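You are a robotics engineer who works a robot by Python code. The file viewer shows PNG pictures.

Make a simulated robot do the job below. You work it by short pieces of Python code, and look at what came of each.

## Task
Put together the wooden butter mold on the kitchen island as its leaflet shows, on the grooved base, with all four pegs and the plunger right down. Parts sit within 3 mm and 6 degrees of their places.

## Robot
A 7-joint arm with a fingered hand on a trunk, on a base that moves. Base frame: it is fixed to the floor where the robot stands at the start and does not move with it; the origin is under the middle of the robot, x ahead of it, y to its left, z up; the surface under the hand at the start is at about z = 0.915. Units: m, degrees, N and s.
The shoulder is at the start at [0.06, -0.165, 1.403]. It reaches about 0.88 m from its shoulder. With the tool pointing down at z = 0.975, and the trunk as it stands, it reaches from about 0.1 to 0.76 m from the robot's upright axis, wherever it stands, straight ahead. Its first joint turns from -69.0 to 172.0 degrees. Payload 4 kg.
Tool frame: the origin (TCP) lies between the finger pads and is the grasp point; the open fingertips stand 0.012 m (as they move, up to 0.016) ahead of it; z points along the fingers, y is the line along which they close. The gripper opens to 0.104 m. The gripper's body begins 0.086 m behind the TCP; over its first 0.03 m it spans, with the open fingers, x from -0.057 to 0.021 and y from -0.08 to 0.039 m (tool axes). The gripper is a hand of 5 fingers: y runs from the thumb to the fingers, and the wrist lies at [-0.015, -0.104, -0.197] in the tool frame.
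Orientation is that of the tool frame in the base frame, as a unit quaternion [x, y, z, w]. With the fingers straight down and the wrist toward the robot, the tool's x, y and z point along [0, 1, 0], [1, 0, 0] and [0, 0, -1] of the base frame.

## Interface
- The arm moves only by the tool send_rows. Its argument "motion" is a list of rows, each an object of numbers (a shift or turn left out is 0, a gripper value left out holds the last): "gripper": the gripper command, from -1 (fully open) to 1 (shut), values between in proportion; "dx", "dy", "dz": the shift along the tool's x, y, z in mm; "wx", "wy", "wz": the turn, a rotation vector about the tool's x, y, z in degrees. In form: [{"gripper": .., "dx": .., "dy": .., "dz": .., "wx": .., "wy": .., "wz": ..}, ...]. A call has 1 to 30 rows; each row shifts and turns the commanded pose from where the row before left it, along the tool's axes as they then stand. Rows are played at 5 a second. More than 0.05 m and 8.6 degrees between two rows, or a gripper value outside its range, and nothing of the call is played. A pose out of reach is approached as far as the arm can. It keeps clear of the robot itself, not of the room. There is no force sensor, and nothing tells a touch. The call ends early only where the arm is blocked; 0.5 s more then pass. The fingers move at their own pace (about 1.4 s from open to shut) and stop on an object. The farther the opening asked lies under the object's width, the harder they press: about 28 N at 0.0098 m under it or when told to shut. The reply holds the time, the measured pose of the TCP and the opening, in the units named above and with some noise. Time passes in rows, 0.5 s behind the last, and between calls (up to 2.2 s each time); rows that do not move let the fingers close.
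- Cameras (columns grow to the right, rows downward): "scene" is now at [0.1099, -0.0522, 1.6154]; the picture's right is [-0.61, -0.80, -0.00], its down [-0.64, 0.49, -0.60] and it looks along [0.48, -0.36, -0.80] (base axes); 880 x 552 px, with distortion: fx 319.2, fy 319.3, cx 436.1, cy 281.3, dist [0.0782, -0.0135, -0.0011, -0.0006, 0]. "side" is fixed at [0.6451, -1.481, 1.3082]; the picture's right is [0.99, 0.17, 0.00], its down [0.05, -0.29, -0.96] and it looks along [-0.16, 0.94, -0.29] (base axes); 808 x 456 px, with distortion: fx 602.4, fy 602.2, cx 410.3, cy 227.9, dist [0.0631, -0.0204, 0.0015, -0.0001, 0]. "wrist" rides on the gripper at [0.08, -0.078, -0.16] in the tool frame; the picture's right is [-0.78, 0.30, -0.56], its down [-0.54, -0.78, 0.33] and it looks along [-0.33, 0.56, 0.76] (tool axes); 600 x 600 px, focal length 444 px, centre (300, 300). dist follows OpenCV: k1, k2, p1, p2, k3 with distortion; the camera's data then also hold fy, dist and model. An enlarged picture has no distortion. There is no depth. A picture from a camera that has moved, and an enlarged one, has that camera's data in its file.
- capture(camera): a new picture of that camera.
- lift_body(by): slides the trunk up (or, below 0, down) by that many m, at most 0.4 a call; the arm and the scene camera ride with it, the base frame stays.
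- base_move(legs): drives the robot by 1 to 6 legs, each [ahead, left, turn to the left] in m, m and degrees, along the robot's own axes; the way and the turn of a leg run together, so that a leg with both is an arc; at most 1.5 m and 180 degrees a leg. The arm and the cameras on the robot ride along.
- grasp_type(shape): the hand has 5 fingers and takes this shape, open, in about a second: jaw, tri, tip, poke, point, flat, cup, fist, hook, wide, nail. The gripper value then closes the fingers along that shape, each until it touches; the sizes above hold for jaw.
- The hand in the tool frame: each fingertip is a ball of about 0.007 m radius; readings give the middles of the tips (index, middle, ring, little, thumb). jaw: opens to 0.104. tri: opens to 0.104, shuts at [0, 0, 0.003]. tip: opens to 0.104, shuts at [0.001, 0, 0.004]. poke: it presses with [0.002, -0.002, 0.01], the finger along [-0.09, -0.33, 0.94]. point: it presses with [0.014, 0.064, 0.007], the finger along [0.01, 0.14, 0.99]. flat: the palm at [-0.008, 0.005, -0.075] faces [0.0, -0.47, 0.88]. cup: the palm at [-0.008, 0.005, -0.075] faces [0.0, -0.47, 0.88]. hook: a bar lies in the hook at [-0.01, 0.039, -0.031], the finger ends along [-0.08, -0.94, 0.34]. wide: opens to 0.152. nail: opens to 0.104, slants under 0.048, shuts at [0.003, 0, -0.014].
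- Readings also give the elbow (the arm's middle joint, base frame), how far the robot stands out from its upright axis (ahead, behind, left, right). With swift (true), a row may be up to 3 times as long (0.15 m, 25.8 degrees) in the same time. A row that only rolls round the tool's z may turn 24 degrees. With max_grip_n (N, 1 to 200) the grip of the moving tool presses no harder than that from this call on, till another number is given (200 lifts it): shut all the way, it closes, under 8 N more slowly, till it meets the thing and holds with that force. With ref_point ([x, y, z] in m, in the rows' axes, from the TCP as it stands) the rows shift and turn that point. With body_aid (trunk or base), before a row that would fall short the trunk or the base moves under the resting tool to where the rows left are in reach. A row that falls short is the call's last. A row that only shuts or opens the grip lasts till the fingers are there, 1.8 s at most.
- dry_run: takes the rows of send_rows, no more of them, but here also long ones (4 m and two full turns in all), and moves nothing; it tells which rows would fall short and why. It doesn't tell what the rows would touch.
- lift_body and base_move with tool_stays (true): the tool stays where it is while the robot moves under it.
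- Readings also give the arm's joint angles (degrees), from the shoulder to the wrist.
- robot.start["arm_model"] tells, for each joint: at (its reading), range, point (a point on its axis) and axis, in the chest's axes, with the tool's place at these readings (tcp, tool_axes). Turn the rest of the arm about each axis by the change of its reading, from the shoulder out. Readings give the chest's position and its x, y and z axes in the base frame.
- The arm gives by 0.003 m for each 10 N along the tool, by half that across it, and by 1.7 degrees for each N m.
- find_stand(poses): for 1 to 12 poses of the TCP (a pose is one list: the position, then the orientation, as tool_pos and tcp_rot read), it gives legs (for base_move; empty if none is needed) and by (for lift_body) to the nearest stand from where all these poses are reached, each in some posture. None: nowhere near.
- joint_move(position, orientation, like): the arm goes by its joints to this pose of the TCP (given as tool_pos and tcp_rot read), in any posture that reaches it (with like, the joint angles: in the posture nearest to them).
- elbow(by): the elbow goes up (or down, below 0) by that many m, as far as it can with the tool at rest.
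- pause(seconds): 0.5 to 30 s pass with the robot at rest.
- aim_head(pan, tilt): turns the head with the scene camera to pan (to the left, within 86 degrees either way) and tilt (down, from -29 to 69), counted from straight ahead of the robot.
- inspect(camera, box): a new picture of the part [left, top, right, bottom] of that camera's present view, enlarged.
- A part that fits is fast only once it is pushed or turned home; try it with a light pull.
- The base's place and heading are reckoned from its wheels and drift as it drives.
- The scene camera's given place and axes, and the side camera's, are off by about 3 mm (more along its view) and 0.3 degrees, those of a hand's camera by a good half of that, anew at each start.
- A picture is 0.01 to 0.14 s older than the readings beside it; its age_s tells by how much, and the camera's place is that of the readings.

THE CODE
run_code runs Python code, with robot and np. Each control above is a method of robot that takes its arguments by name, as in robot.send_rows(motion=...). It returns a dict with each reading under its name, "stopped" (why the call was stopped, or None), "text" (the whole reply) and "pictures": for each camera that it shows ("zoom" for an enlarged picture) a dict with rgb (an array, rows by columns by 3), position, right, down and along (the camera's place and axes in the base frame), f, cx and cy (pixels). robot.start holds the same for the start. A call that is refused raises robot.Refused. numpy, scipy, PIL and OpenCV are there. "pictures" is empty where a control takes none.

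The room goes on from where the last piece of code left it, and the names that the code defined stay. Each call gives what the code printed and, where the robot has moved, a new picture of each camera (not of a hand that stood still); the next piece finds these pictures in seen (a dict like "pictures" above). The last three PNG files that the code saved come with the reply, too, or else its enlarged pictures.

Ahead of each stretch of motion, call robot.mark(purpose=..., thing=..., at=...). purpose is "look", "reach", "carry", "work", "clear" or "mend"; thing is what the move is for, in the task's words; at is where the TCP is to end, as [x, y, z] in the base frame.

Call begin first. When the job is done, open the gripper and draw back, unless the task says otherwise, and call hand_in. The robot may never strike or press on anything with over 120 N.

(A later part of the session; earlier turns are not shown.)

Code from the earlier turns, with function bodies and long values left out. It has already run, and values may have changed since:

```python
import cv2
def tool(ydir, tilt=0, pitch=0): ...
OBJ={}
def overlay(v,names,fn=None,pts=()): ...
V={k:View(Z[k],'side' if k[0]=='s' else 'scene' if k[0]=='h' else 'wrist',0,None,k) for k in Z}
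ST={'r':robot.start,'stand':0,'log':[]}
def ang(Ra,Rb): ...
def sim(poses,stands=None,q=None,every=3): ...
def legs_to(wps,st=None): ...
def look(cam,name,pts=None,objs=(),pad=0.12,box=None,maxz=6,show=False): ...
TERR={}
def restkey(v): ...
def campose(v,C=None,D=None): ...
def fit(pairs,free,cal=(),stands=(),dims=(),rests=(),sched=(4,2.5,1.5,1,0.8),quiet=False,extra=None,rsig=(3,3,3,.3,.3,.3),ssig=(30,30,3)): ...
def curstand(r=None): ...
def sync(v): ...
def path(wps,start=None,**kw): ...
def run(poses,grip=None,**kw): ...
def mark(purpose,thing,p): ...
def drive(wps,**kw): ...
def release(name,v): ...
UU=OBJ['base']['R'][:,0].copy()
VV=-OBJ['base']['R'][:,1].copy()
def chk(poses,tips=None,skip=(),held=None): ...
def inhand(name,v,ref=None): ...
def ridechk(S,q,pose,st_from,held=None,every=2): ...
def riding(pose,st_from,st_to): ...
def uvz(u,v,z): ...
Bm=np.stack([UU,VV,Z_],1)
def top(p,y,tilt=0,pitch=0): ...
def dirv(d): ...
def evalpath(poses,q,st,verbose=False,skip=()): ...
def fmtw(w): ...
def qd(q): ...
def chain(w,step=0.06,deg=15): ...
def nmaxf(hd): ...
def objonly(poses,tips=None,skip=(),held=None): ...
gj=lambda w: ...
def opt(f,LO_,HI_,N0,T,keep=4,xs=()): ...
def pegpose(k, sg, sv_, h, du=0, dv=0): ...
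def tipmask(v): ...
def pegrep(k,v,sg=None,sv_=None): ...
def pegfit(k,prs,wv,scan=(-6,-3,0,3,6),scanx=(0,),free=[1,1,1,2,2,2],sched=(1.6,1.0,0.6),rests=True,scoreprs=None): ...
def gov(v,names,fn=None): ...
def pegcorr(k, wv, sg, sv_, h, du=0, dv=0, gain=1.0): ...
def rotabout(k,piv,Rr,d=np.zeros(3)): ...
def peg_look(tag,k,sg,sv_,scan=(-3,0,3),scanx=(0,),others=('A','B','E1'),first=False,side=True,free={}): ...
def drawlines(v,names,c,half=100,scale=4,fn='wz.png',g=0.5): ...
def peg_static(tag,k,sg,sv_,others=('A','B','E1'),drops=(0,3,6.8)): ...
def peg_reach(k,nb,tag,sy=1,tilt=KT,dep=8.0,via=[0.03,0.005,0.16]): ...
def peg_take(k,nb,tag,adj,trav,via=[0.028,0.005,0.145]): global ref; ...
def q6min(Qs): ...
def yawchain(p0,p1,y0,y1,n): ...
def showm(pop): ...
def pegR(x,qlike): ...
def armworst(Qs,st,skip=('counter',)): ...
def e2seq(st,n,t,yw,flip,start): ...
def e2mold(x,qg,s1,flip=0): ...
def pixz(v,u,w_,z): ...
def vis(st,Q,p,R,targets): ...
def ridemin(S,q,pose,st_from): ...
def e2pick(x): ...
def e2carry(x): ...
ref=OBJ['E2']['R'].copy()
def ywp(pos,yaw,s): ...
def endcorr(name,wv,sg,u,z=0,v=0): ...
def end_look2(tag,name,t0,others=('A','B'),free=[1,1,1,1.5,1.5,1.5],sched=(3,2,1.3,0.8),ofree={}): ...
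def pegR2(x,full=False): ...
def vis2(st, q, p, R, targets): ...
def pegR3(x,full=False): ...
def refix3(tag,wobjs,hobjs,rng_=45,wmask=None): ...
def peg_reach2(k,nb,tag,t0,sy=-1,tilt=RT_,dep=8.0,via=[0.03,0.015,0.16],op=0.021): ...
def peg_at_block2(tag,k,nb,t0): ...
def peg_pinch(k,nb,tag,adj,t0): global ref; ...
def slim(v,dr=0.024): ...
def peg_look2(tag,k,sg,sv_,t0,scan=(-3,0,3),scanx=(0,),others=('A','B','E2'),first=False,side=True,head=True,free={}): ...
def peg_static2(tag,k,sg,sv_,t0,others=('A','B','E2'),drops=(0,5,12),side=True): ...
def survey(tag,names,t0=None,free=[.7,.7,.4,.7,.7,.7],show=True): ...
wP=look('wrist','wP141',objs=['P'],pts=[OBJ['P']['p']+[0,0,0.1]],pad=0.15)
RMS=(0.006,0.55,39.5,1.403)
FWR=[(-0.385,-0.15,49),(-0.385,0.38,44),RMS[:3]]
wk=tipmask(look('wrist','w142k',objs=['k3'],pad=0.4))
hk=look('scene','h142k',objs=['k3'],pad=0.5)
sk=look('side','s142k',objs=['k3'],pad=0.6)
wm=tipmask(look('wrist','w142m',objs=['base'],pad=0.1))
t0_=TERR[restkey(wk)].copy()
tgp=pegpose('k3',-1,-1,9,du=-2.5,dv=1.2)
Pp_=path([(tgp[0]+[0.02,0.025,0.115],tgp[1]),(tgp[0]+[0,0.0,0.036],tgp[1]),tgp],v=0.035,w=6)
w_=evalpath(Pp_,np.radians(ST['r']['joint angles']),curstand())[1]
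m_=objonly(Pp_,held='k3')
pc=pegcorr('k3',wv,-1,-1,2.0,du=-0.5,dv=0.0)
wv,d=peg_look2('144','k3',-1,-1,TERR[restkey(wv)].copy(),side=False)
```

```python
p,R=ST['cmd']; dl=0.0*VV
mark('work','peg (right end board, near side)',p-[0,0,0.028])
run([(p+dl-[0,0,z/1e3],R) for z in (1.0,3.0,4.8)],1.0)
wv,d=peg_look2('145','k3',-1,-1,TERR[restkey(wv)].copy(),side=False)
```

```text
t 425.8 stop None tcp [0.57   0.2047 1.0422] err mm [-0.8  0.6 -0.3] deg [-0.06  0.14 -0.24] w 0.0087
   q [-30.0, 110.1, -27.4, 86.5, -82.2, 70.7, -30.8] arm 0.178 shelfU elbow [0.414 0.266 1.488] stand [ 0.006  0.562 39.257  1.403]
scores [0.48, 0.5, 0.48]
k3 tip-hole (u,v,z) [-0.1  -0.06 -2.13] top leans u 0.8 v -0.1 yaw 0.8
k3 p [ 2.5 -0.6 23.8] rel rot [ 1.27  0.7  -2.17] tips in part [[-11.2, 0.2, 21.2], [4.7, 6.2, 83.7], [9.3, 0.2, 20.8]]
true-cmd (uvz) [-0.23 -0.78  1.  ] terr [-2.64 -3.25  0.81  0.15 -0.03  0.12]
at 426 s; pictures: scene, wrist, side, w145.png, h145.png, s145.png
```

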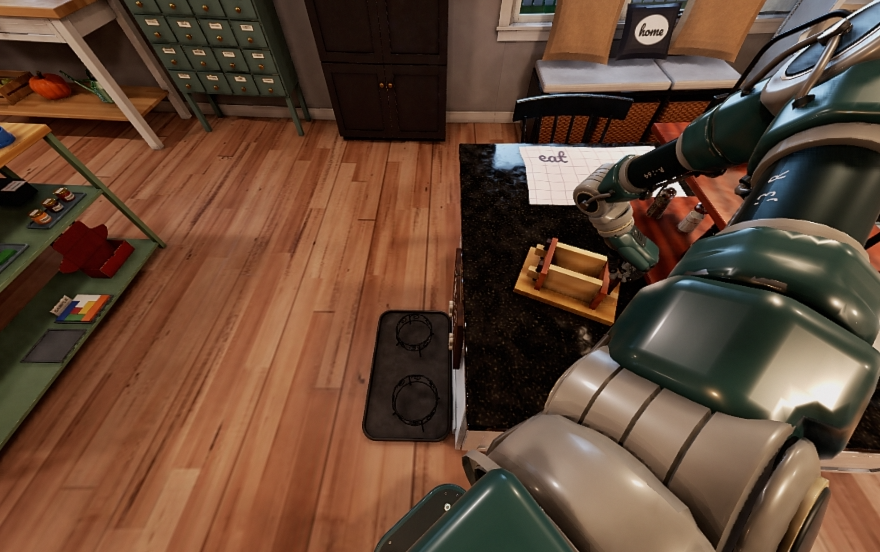

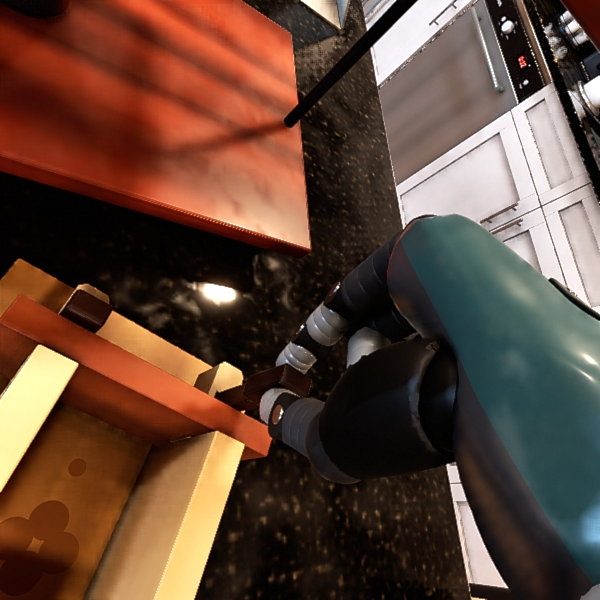

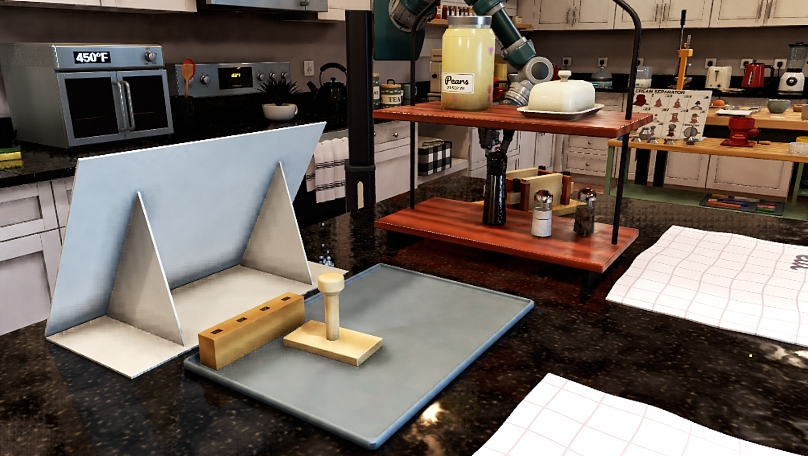

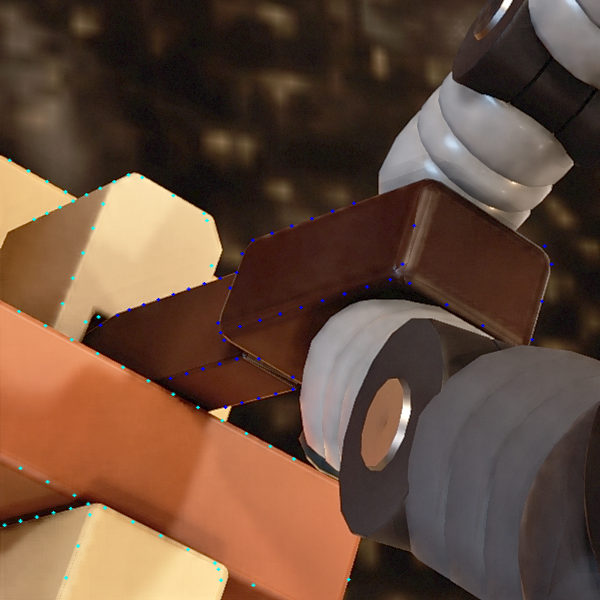

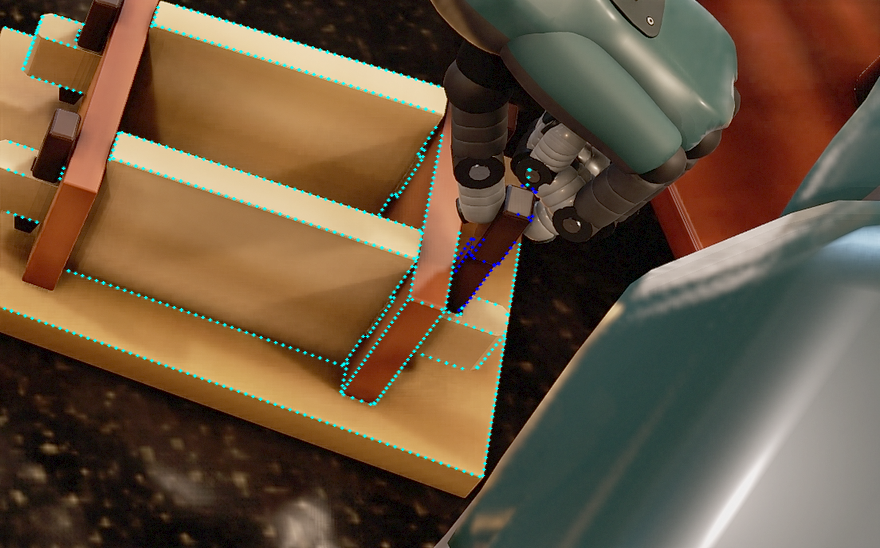

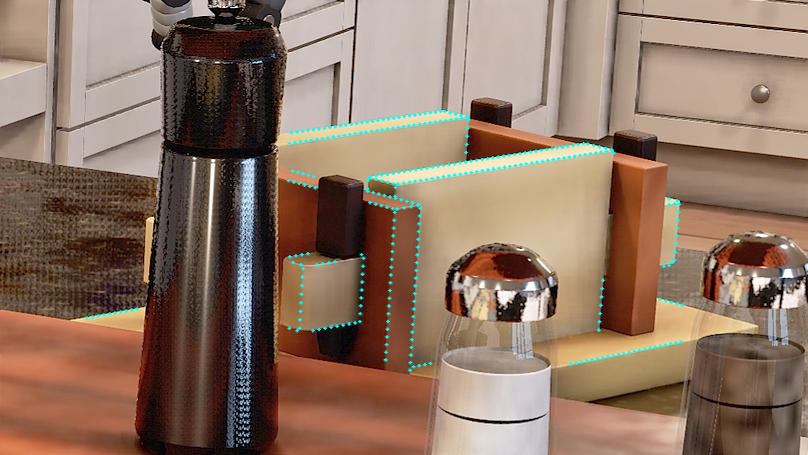

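```python
p,R=ST['cmd']; dl=-0.0007*UU
run([(p+dl*min(1,z/8)-[0,0,z/1e3],R) for z in (2,6,10,14,18,21.5,23.3)],1.0)
wv,d=peg_look2('146','k3',-1,-1,TERR[restkey(wv)].copy(),side=False)
```

```text
t 427.5 stop None tcp [0.5704 0.202  1.0204] err mm [-0.1 -1.4  1.3] deg [-0.13  0.15 -0.28] w 0.0087
   q [-35.0, 106.2, -21.6, 84.4, -85.4, 71.3, -29.7] arm 0.173 shelfU elbow [0.415 0.258 1.464] stand [ 0.006  0.562 39.251  1.403]
scores [0.43, 0.54, 0.45]
k3 tip-hole (u,v,z) [ -1.01  -0.9  -25.74] top leans u 0.2 v -0.0 yaw 1.0
k3 p [ 2.4 -0.7 23.9] rel rot [ 1.78  0.69 -2.35] tips in part [[-11.1, 0.1, 21.3], [5.4, 6.0, 83.7], [9.4, 0.1, 20.7]]
true-cmd (uvz) [-0.88 -1.47  0.75] terr [-4.13 -1.58 -1.    0.24 -0.    0.16]
at 428 s; pictures: scene, wrist, side, w146.png, h146.png, s146.png
```

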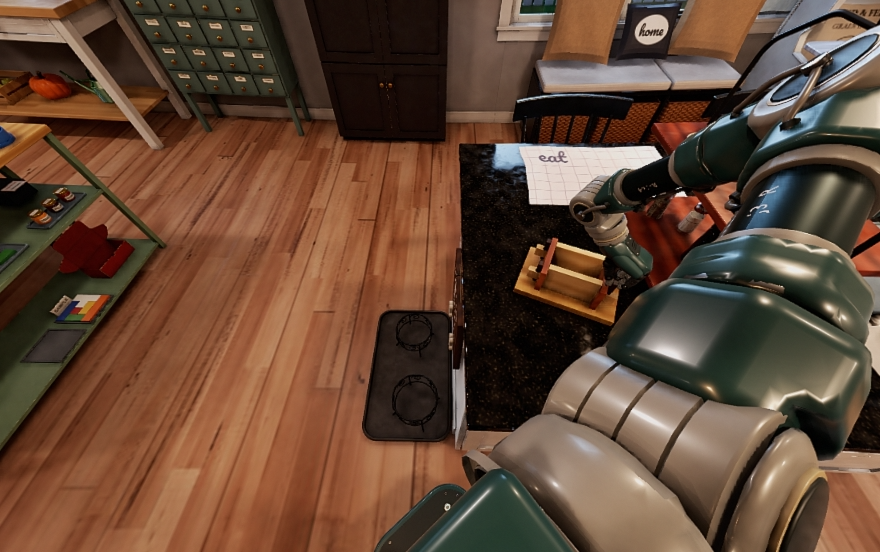

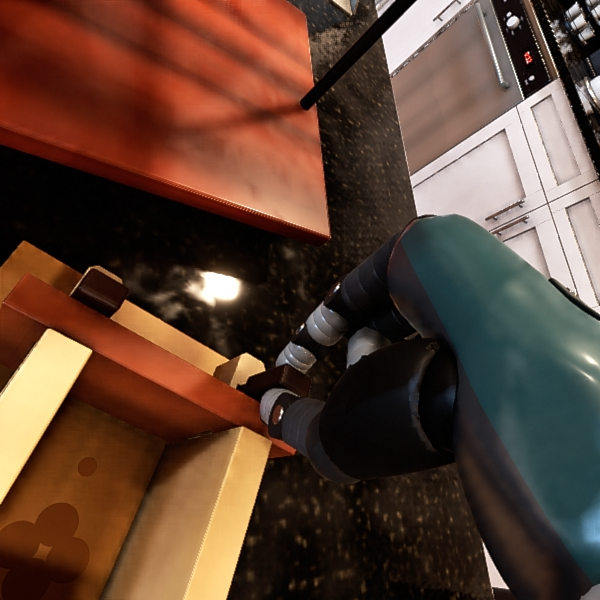

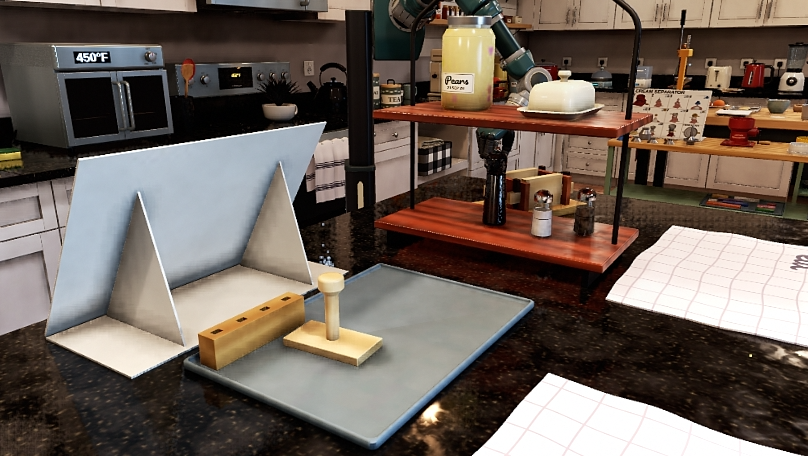

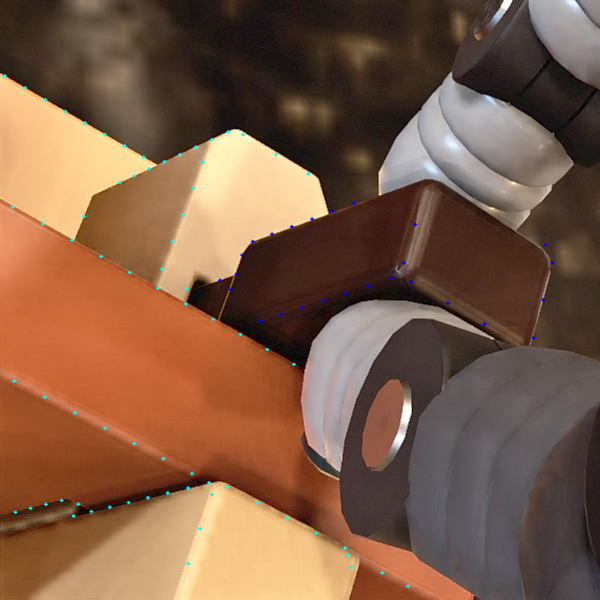

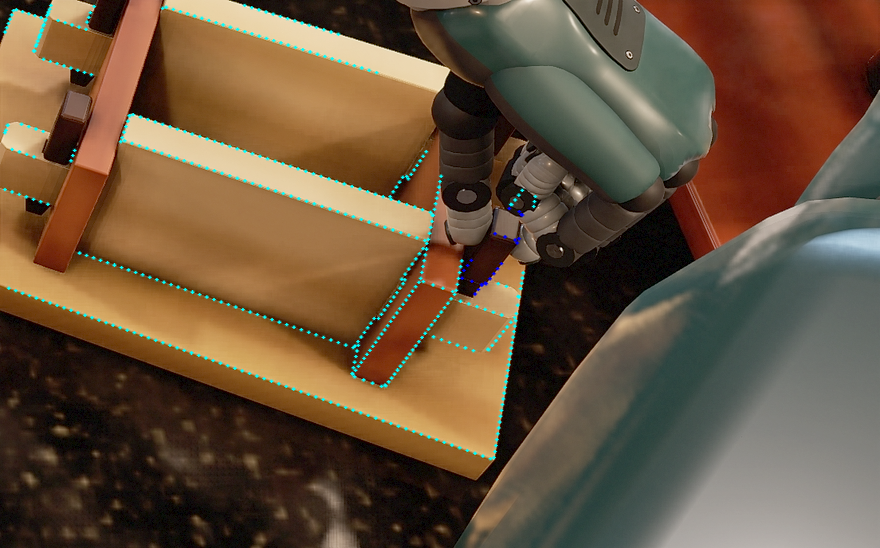

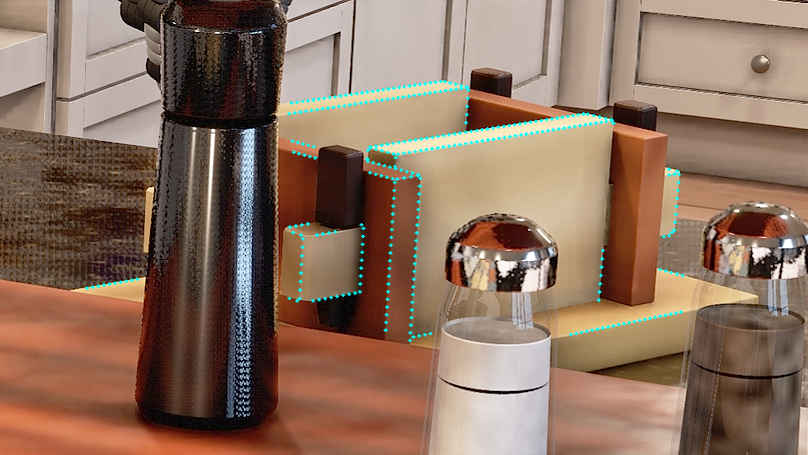

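```python
release('k3',wv); t0_=TERR[restkey(wv)].copy()
p,R=ST['cmd']; mark('clear','peg (right end board, near side)',p)
run([(p,R)],gj(0.019))
wv=peg_static2('147','k3',-1,-1,t0_,drops=(0,7,14)); print(ST['r']['fingertips'])
```

```text
t 429.0 stop None tcp [0.5704 0.2019 1.0206] err mm [-0.2 -1.5  1.5] deg [-0.14  0.14 -0.28] w 0.0189
   q [-35.0, 106.2, -21.6, 84.4, -85.5, 71.3, -29.7] arm 0.173 shelfU elbow [0.415 0.258 1.464] stand [ 0.006  0.562 39.241  1.403]
scores [0.17, 0.3, 0.64]
k3 tip-hole (u,v,z) [ -0.84  -0.66 -39.83] top leans u 0.1 v 0.6 yaw 0.8
head bottom over tenon -0.1
[[0.0, 0.0156, 0.0039], [-0.008, -0.0043, -0.0494], [-0.0247, -0.0061, -0.0583], [-0.0364, -0.008, -0.0633], [-0.0002, -0.0164, 0.0031]]
at 429 s; pictures: scene, wrist, side, w147.png, h147.png, s147.png
```

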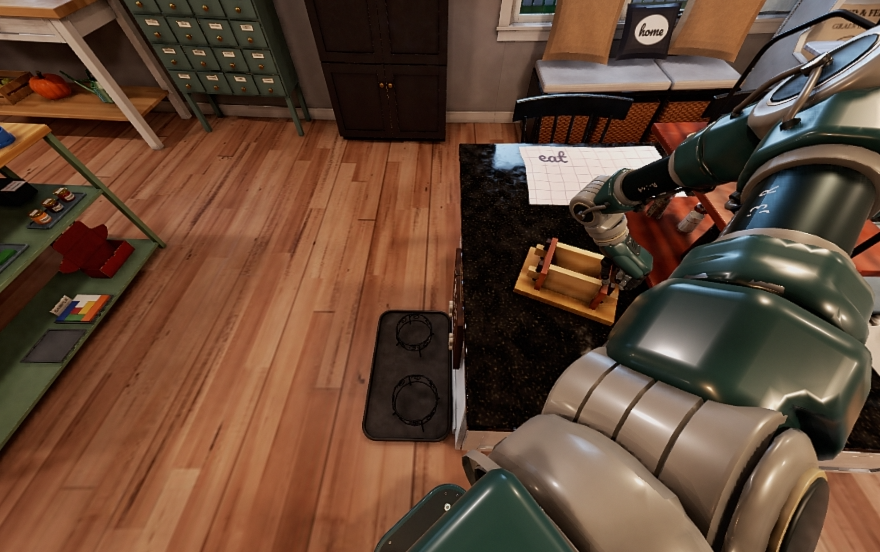

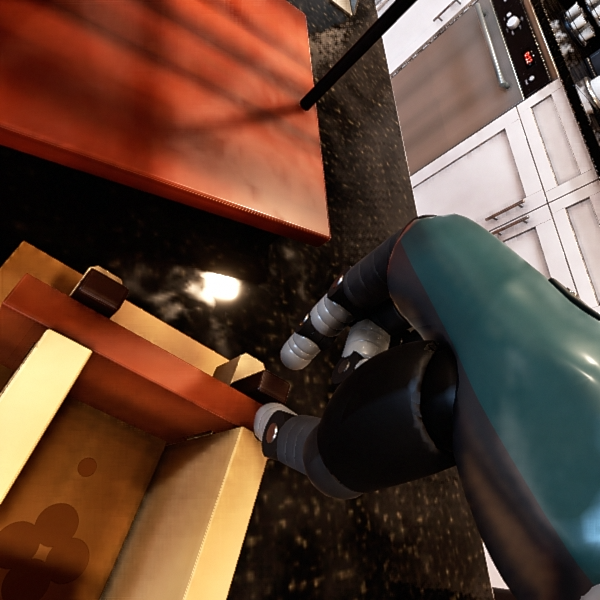

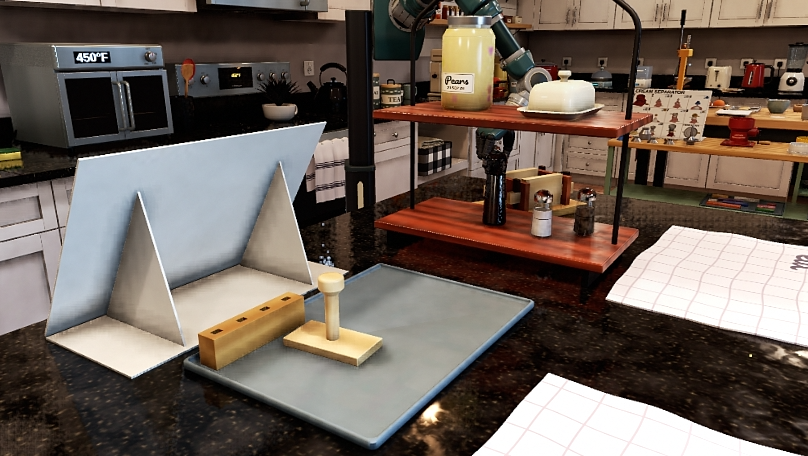

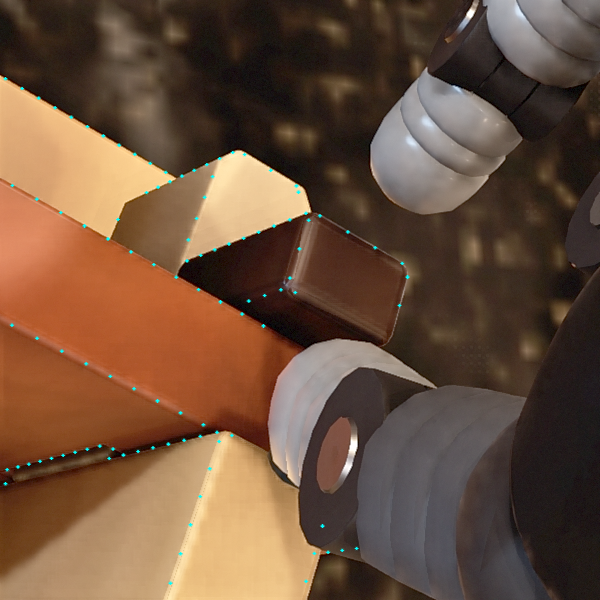

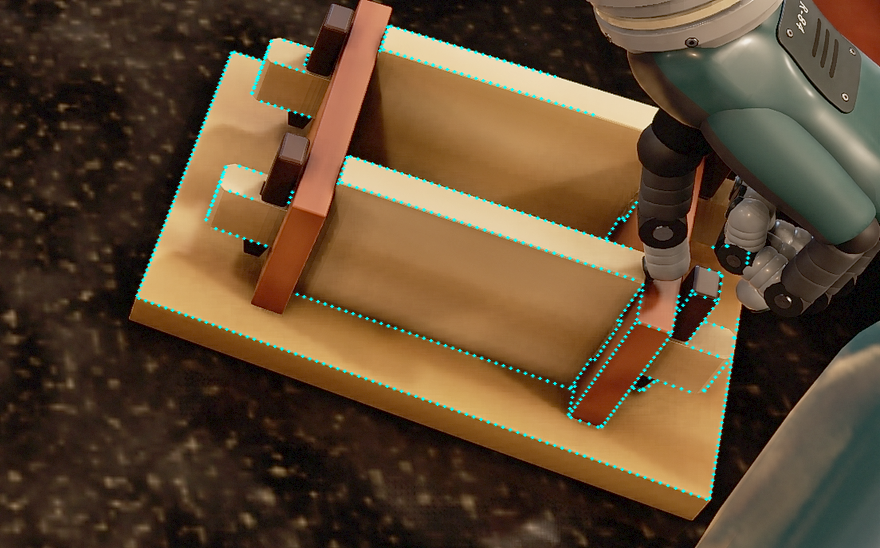

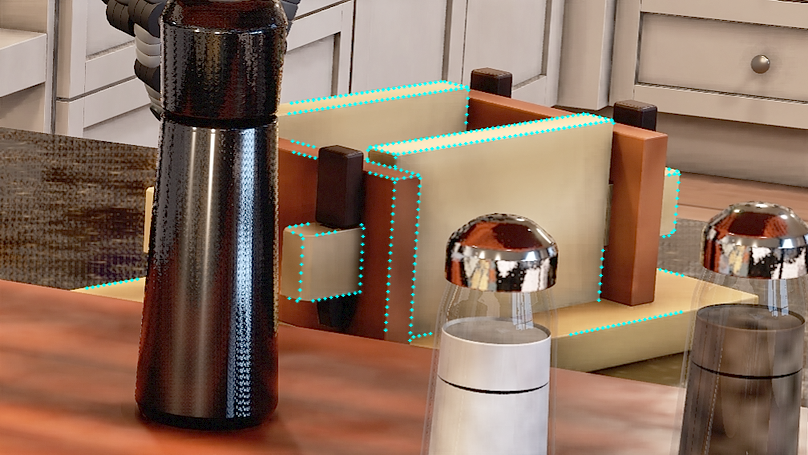

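```python
print(OBJ['P']['R'].round(3))
sP=look('side','sP147',objs=['P'],pts=[OBJ['P']['p']+[0,0,0.1]],pad=0.2)
def ring(c,r,n=40): return [c+r*np.array([np.cos(a),np.sin(a),0]) for a in np.linspace(0,6.283,n)]
c=OBJ['P']['p']
pts=ring(c+[0,0,0.099],0.014)+ring(c+[0,0,0.094],0.017)+ring(c+[0,0,0.081],0.017)+ring(c+[0,0,0.012],0.0085,20)
def dots(v,pts,fn,names=()):
    im=v.rgb.copy()
    for X in pts:
        u=v.pr(np.array(X),*campose(v)); cv2.circle(im,(int(u[0]*16),int(u[1]*16)),20,(255,0,255),-1,cv2.LINE_AA,4)
    k=v.rgb; v.rgb=im; overlay(v,list(names),fn); v.rgb=k
dots(sP,pts,'o1.png',['P']); dots(wP,pts,'o2.png',['P']); dots(V['wp102'],pts,'o3.png',['P'])
```

```text
[[ 0.996 -0.093  0.   ]
 [ 0.093  0.996  0.   ]
 [ 0.     0.     1.   ]]
at 429 s; pictures: o1.png, o2.png, o3.png
```

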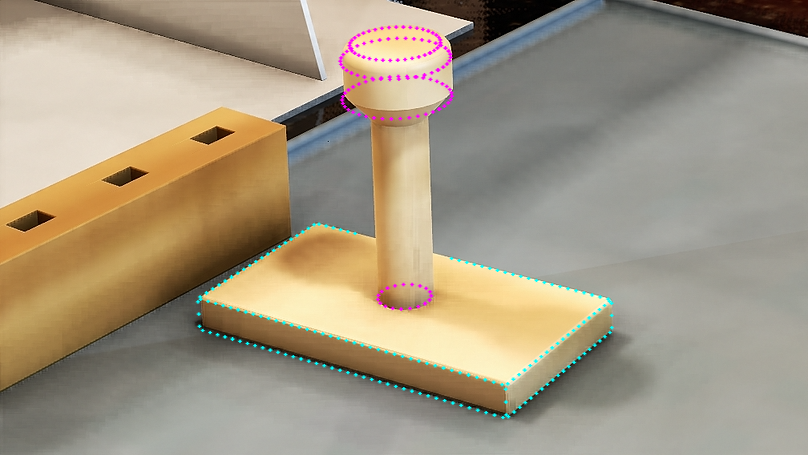

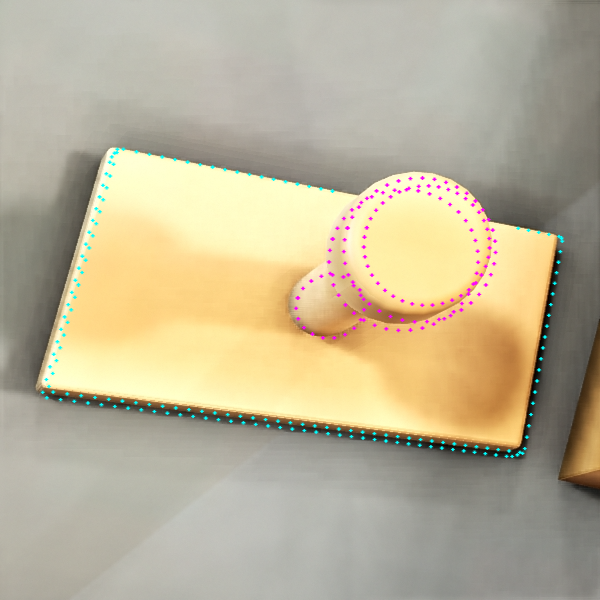

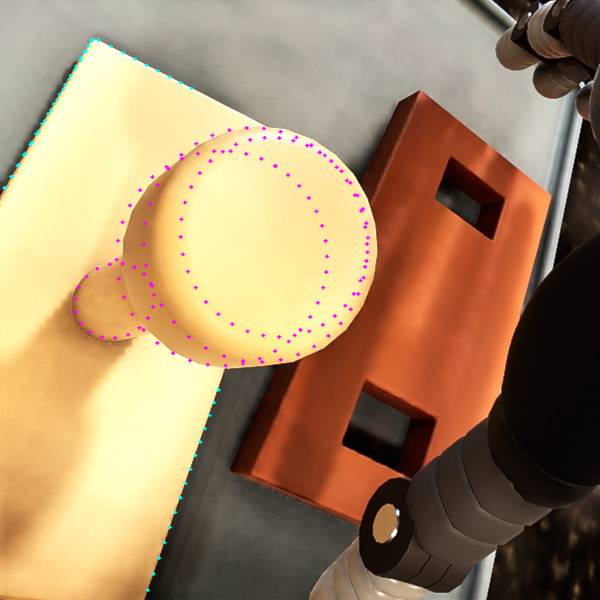

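```python
sync(wv); qcur=np.radians(ST['r']['joint angles']); stc=curstand(); pc,Rc_=ST['cmd']
PYAW=np.degrees(np.arctan2(OBJ['P']['R'][1,0],OBJ['P']['R'][0,0])); KZ=0.0885
def plunge(x,rot):
    dn1,t1,h1,dn2,t2,h2,an,at_,ay,psi=x
    s1=(nmaxf(h1)-dn1,t1,h1,1.403); s2=(nmaxf(h2)-dn2,t2,h2,1.403)
    trav=(np.array([an,at_,1.31]),tool(dirv(psi+ay))); W=[];tr=0;Qk=[];Qs=[]
    e=riding(trav,s1,stc); y1=psi+ay+stc[2]-h1; up=pc+[0,0.01,0.08]
    qt,w,a,_=evalpath([(up,Rc_)]+yawchain(up+[0,0.03,0.06],e[0],247,y1,max(3,int(abs(y1-247)/20))),qcur,stc); W.append(w); Qk.append(qd(qt)); tr+=a
    if w['e']>0.002: return (-1-w['e'],)
    g=top(OBJ['P']['p']+[0,0,KZ+0.003],dirv(psi)); q,w,a,Qn=evalpath(chain([trav,(g[0]+[0,0,0.12],g[1]),g],step=0.09,deg=20),qt,s1); W.append(w); tr+=2*a; Qs+=Qn; Qk.append(qd(q))
    if w['e']>0.002: return (-1-w['e'],)
    e2=riding(trav,s1,s2); y2=psi+ay+h2-h1; g=top(uvz(0,0,91.5),dirv(psi+rot)); gh=(g[0]+[0,0,0.085],g[1])
    q,w,a,Qn=evalpath(yawchain(e2[0],g[0]+[0,0,0.13],y2,psi+rot,max(2,int(abs(y2-psi-rot)/20)))+[gh],qt,s2); W.append(w); tr+=a; Qs+=Qn; Qk.append(qd(q))
    if w['e']>0.002: return (-1-w['e'],)
    vv_=vis2(s2,q,*gh,[uvz(60,-32,75),uvz(-60,-32,75)])
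    q,w,a,Qn=evalpath(chain([gh,g],step=0.045),q,s2); W.append(w); tr+=2*a; Qs+=Qn; Qk.append(qd(q))
    if w['e']>0.002: return (-1-w['e'],)
    L,S=legs_to([(-0.385,t1+0.2,(2*h1+h2)/3),(-0.385,t2-0.16,(h1+2*h2)/3),s2[:3]],s1); rm=ridemin(S[::3],qt,trav,s1)
    m=dict((k,min(w[k] for w in W)) for k in W[0]); m['ride']=rm; m['q6']=q6min(Qs); q4=min(a[3] for a in Qs)*57.3
    sc=min(m['jm']/200,m['arm']+0.02,m['selfc'],m['hand']+0.03,(q4-12)/400,rm+0.005,m['q6']/300,0.07)
    return (sc-tr/6000+0.5*np.clip(vv_[0]+0.015,-0.02,0.015)+0.5*np.clip(vv_[1]+0.015,-0.02,0.015),sc,tr,np.round(s1,3),np.round(s2,3),np.round([an,at_,ay,psi],2),m,vv_[0],vv_[1],Qk,np.array(x))
popP={}
for rot,pl,ph in ((61.7,140,290),(-118.3,200,340)):
    PLO=np.array([0,-0.7,25,0,0.4,20,0.58,-0.65,-70,pl]);PHI=np.array([0.10,-0.15,90,0.10,0.68,80,0.76,-0.3,70,ph])
    popP[rot]=opt(lambda x:plunge(x,rot),PLO,PHI,250,70,keep=3); print(rot); showm(popP[rot])
```

```text
sync [0.5688 0.203  1.02  ] terr [-4.19 -1.62 -1.07  0.25 -0.02  0.17]
61.7
0.054 0.070 tr 187 [ 0.033 -0.356 66.097  1.403] [-0.068  0.483 51.379  1.403] [  0.74  -0.43  31.2  235.99] e 0.000 arm 0.159 jm 14.175 selfc 0.210 hand 0.062 ride 0.104 q6 51.280 vis 0.033 oc 0.001 [ -5 133 -43  78 -64  86 -54] [ -7  99 -57  65 -65  73 -29] [-14 117 -42  90 -98  51 -58] [ -24  104  -30   84 -110   54  -53]
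0.053 0.070 tr 193 [ 0.015 -0.521 83.559  1.403] [-0.043  0.4   55.096  1.403] [  0.71  -0.46  20.   241.57] e 0.000 arm 0.156 jm 14.358 selfc 0.212 hand 0.062 ride 0.082 q6 51.010 vis 0.034 oc 0.000 [ -1 132 -55  74 -55  91 -45] [  1  99 -72  62 -54  72 -28] [ -16  122  -40  101 -101   51  -48] [ -28  109  -29   94 -112   54  -42]
0.051 0.070 tr 202 [ 0.081 -0.678 89.784  1.403] [-0.019  0.457 49.102  1.403] [  0.71  -0.47  19.2  234.  ] e 0.000 arm 0.179 jm 14.882 selfc 0.212 hand 0.062 ride 0.122 q6 53.846 vis 0.035 oc 0.001 [ -8 132 -43  74 -46 100 -26] [-12 100 -50  70 -51  78  -6] [ -17  122  -37  102 -101   54  -46] [ -31  109  -25   96 -112   56  -40]
-118.3
0.045 0.070 tr 232 [-0.024 -0.471 73.029  1.403] [ 0.016  0.4   55.393  1.403] [  0.66  -0.42   5.57 255.94] e 0.000 arm 0.067 jm 14.049 selfc 0.210 hand 0.040 ride 0.109 q6 75.486 vis 0.035 oc -0.002 [-10 133 -36  76 -57  94 -41] [-18  94 -35  59 -80  78 -36] [-13 111 -50  68  -7  79  33] [-20  97 -37  61 -19  76  36]
0.043 0.064 tr 218 [ 0.054 -0.7   90.     1.403] [ 0.013  0.404 54.552  1.403] [  0.64  -0.48   4.13 241.04] e 0.000 arm 0.048 jm 12.849 selfc 0.205 hand 0.042 ride 0.148 q6 68.891 vis 0.038 oc 0.001 [ -7 134 -41  80 -39 101 -14] [-20  95 -33  62 -62  85 -11] [-10 112 -56  71   2  73  40] [-16  99 -46  63  -7  69  41]
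0.037 0.070 tr 248 [ 0.05  -0.466 85.857  1.403] [-0.016  0.4   61.086  1.403] [  0.69  -0.39 -27.35 255.81] e 0.000 arm 0.067 jm 14.030 selfc 0.210 hand 0.040 ride 0.127 q6 53.970 vis 0.024 oc -0.014 [  1 133 -60  73 -37 101 -19] [ 14 108 -96  80 -60  54 -33] [ -8 106 -60  56  -4  85  31] [-10  93 -49  47 -15  83  32]
at 429 s; pictures: none, as the robot has not moved
```

```python
PST=(0.02,-0.36,66,1.403); PMS=(-0.055,0.485,50,1.403); PSI=236
ptrav=(np.array([0.73,-0.44,1.29]),tool(dirv(262))); e=riding(ptrav,PST,stc); print(e[0])
Pl=path([(pc+[0,0,0.025],Rc_),(pc+[0.02,0.03,0.12],Rc_),e],v=0.04,w=7)
q1,w_,a_,_=evalpath(Pl,qcur,stc); print(len(Pl),fmtw(w_),qd(q1)); m_=objonly(Pl); chk(Pl)
BKP=[(-0.37,0.36,48),(-0.37,-0.16,58),PST[:3]]
L,S=legs_to(BKP); rm=ridemin(S,q1,e,stc); print(rm,L); ridechk(S,q1,e,stc)
g=top(OBJ['P']['p']+[0,0,KZ+0.003],dirv(PSI)); sim(path([(g[0]+[0,0,0.12],g[1]),g],start=ptrav,v=0.045,w=7),PST,q1,every=2)
```

```text
[0.6037 0.1708 1.2897]
9 e 0.000 arm 0.170 jm 17.583 selfc 0.221 hand 0.070 [ -5 129 -42  77 -65  88 -49]
k318 k349 k384 k3122 k3161 k3198 k3233 k2258 k2268
0:k318 1:k349 2:k384 3:shelfU107 4:shelfU109 5:shelfU114 6:shelfU112 7:shelfU114 8:jar114
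0.08905713763675072 [[-0.4116, 0.1132, 8.75], [-0.4158, -0.3133, 10.0], [0.0065, -0.4386, 8.0]]
arm jar223 jar218 frame205 frame199 frame209 frame194 frame154 frame137 frame142 frame174 frame185 frame179 frame195 jar200 frame219
0:shelfU112 1:shelfU107 2:shelfU102 3:shelfU100 4:shelfU107 5:shelfU121 6:shelfU138 7:frame150 8:frame150 9:frame157 10:frame129 11:frame107 12:frame93 13:frame89 14:frame93 15:frame108 16:frame132 17:frame151 18:frame170 19:frame193 20:leaflet162 21:leaflet133 22:leaflet109 23:leaflet96 24:leaflet96 25:leaflet111 26:leaflet135 27:leaflet165 28:leaflet200 29:frame223
foot 0.337
0 [ 0.727 -0.453  1.28 ] [ -5 129 -44  77 -64  88 -47] e0.000 arm 0.240 frame hand 0.204 leaflet [ 0.46 -0.46  1.6 ]
2 [ 0.714 -0.506  1.229] [ -2 124 -53  75 -61  86 -40] e0.000 arm 0.279 jar hand 0.155 leaflet [ 0.47 -0.48  1.58]
4 [ 0.703 -0.546  1.152] [ -1 115 -60  71 -58  81 -35] e0.000 arm 0.232 leaflet hand 0.112 leaflet [ 0.49 -0.49  1.53]
6 [ 0.703 -0.548  1.063] [ -5 104 -57  65 -63  77 -31] e0.000 arm 0.181 leaflet hand 0.131 leaflet [ 0.51 -0.49  1.47]
8 [ 0.703 -0.548  1.015] [ -6  96 -53  60 -69  77 -30] e0.000 arm 0.149 leaflet hand 0.141 strut [ 0.51 -0.5   1.42]
at 429 s; pictures: none, as the robot has not moved
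```

```python
t0_=TERR[restkey(wv)].copy()
mark('clear','peg (right end board, near side)',e[0]); run(Pl)
ALLP=['A','B','E1','E2','k0','k1','k2','k3']
vs=survey('148',ALLP,t0_)
L,S=legs_to(BKP); print(ridemin(S,np.radians(ST['r']['joint angles']),ST['cmd'],curstand()))
```

```text
t 431.4 stop None tcp [0.6027 0.1718 1.2883] err mm [-1.   1.  -1.4] deg [ 0.11 -0.04  0.4 ] w 0.0192
   q [-3.8, 129.9, -41.4, 78.8, -65.4, 88.7, -47.7] arm 0.238 jar elbow [0.348 0.281 1.609] stand [ 0.006  0.562 39.252  1.403]
A uvz [ 0.5 40.7 35.1] X [ 1.     0.003 -0.002] Z [0.002 0.004 1.   ]
B uvz [ -0.1 -39.6  34.8] X [1.    0.003 0.001] Z [-0.001  0.008  1.   ]
E1 uvz [67.6  0.8 35.2] X [ 0.005  1.    -0.001] Z [-0.004  0.001  1.   ]
E2 uvz [-67.9   0.   35.4] X [ 0.004 -1.     0.003] Z [ 0.002 -0.003 -1.   ]
k0 uvz [81.3 41.  47.9] X [ 1.     0.002 -0.001] Z [ 0.001 -0.007  1.   ]
k1 uvz [ 81.3 -39.5  47.8] X [ 1.    -0.014 -0.008] Z [ 0.008 -0.009  1.   ]
k2 uvz [-81.3  40.4  48.2] X [ 1.     0.004 -0.017] Z [ 0.017 -0.008  1.   ]
k3 uvz [-81.5 -39.8  47.7] X [ 1.    -0.011 -0.002] Z [0.002 0.012 1.   ]
0.08907216604821068
at 431 s; pictures: scene, wrist, side, wr148.png, sc148.png, si148.png
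```

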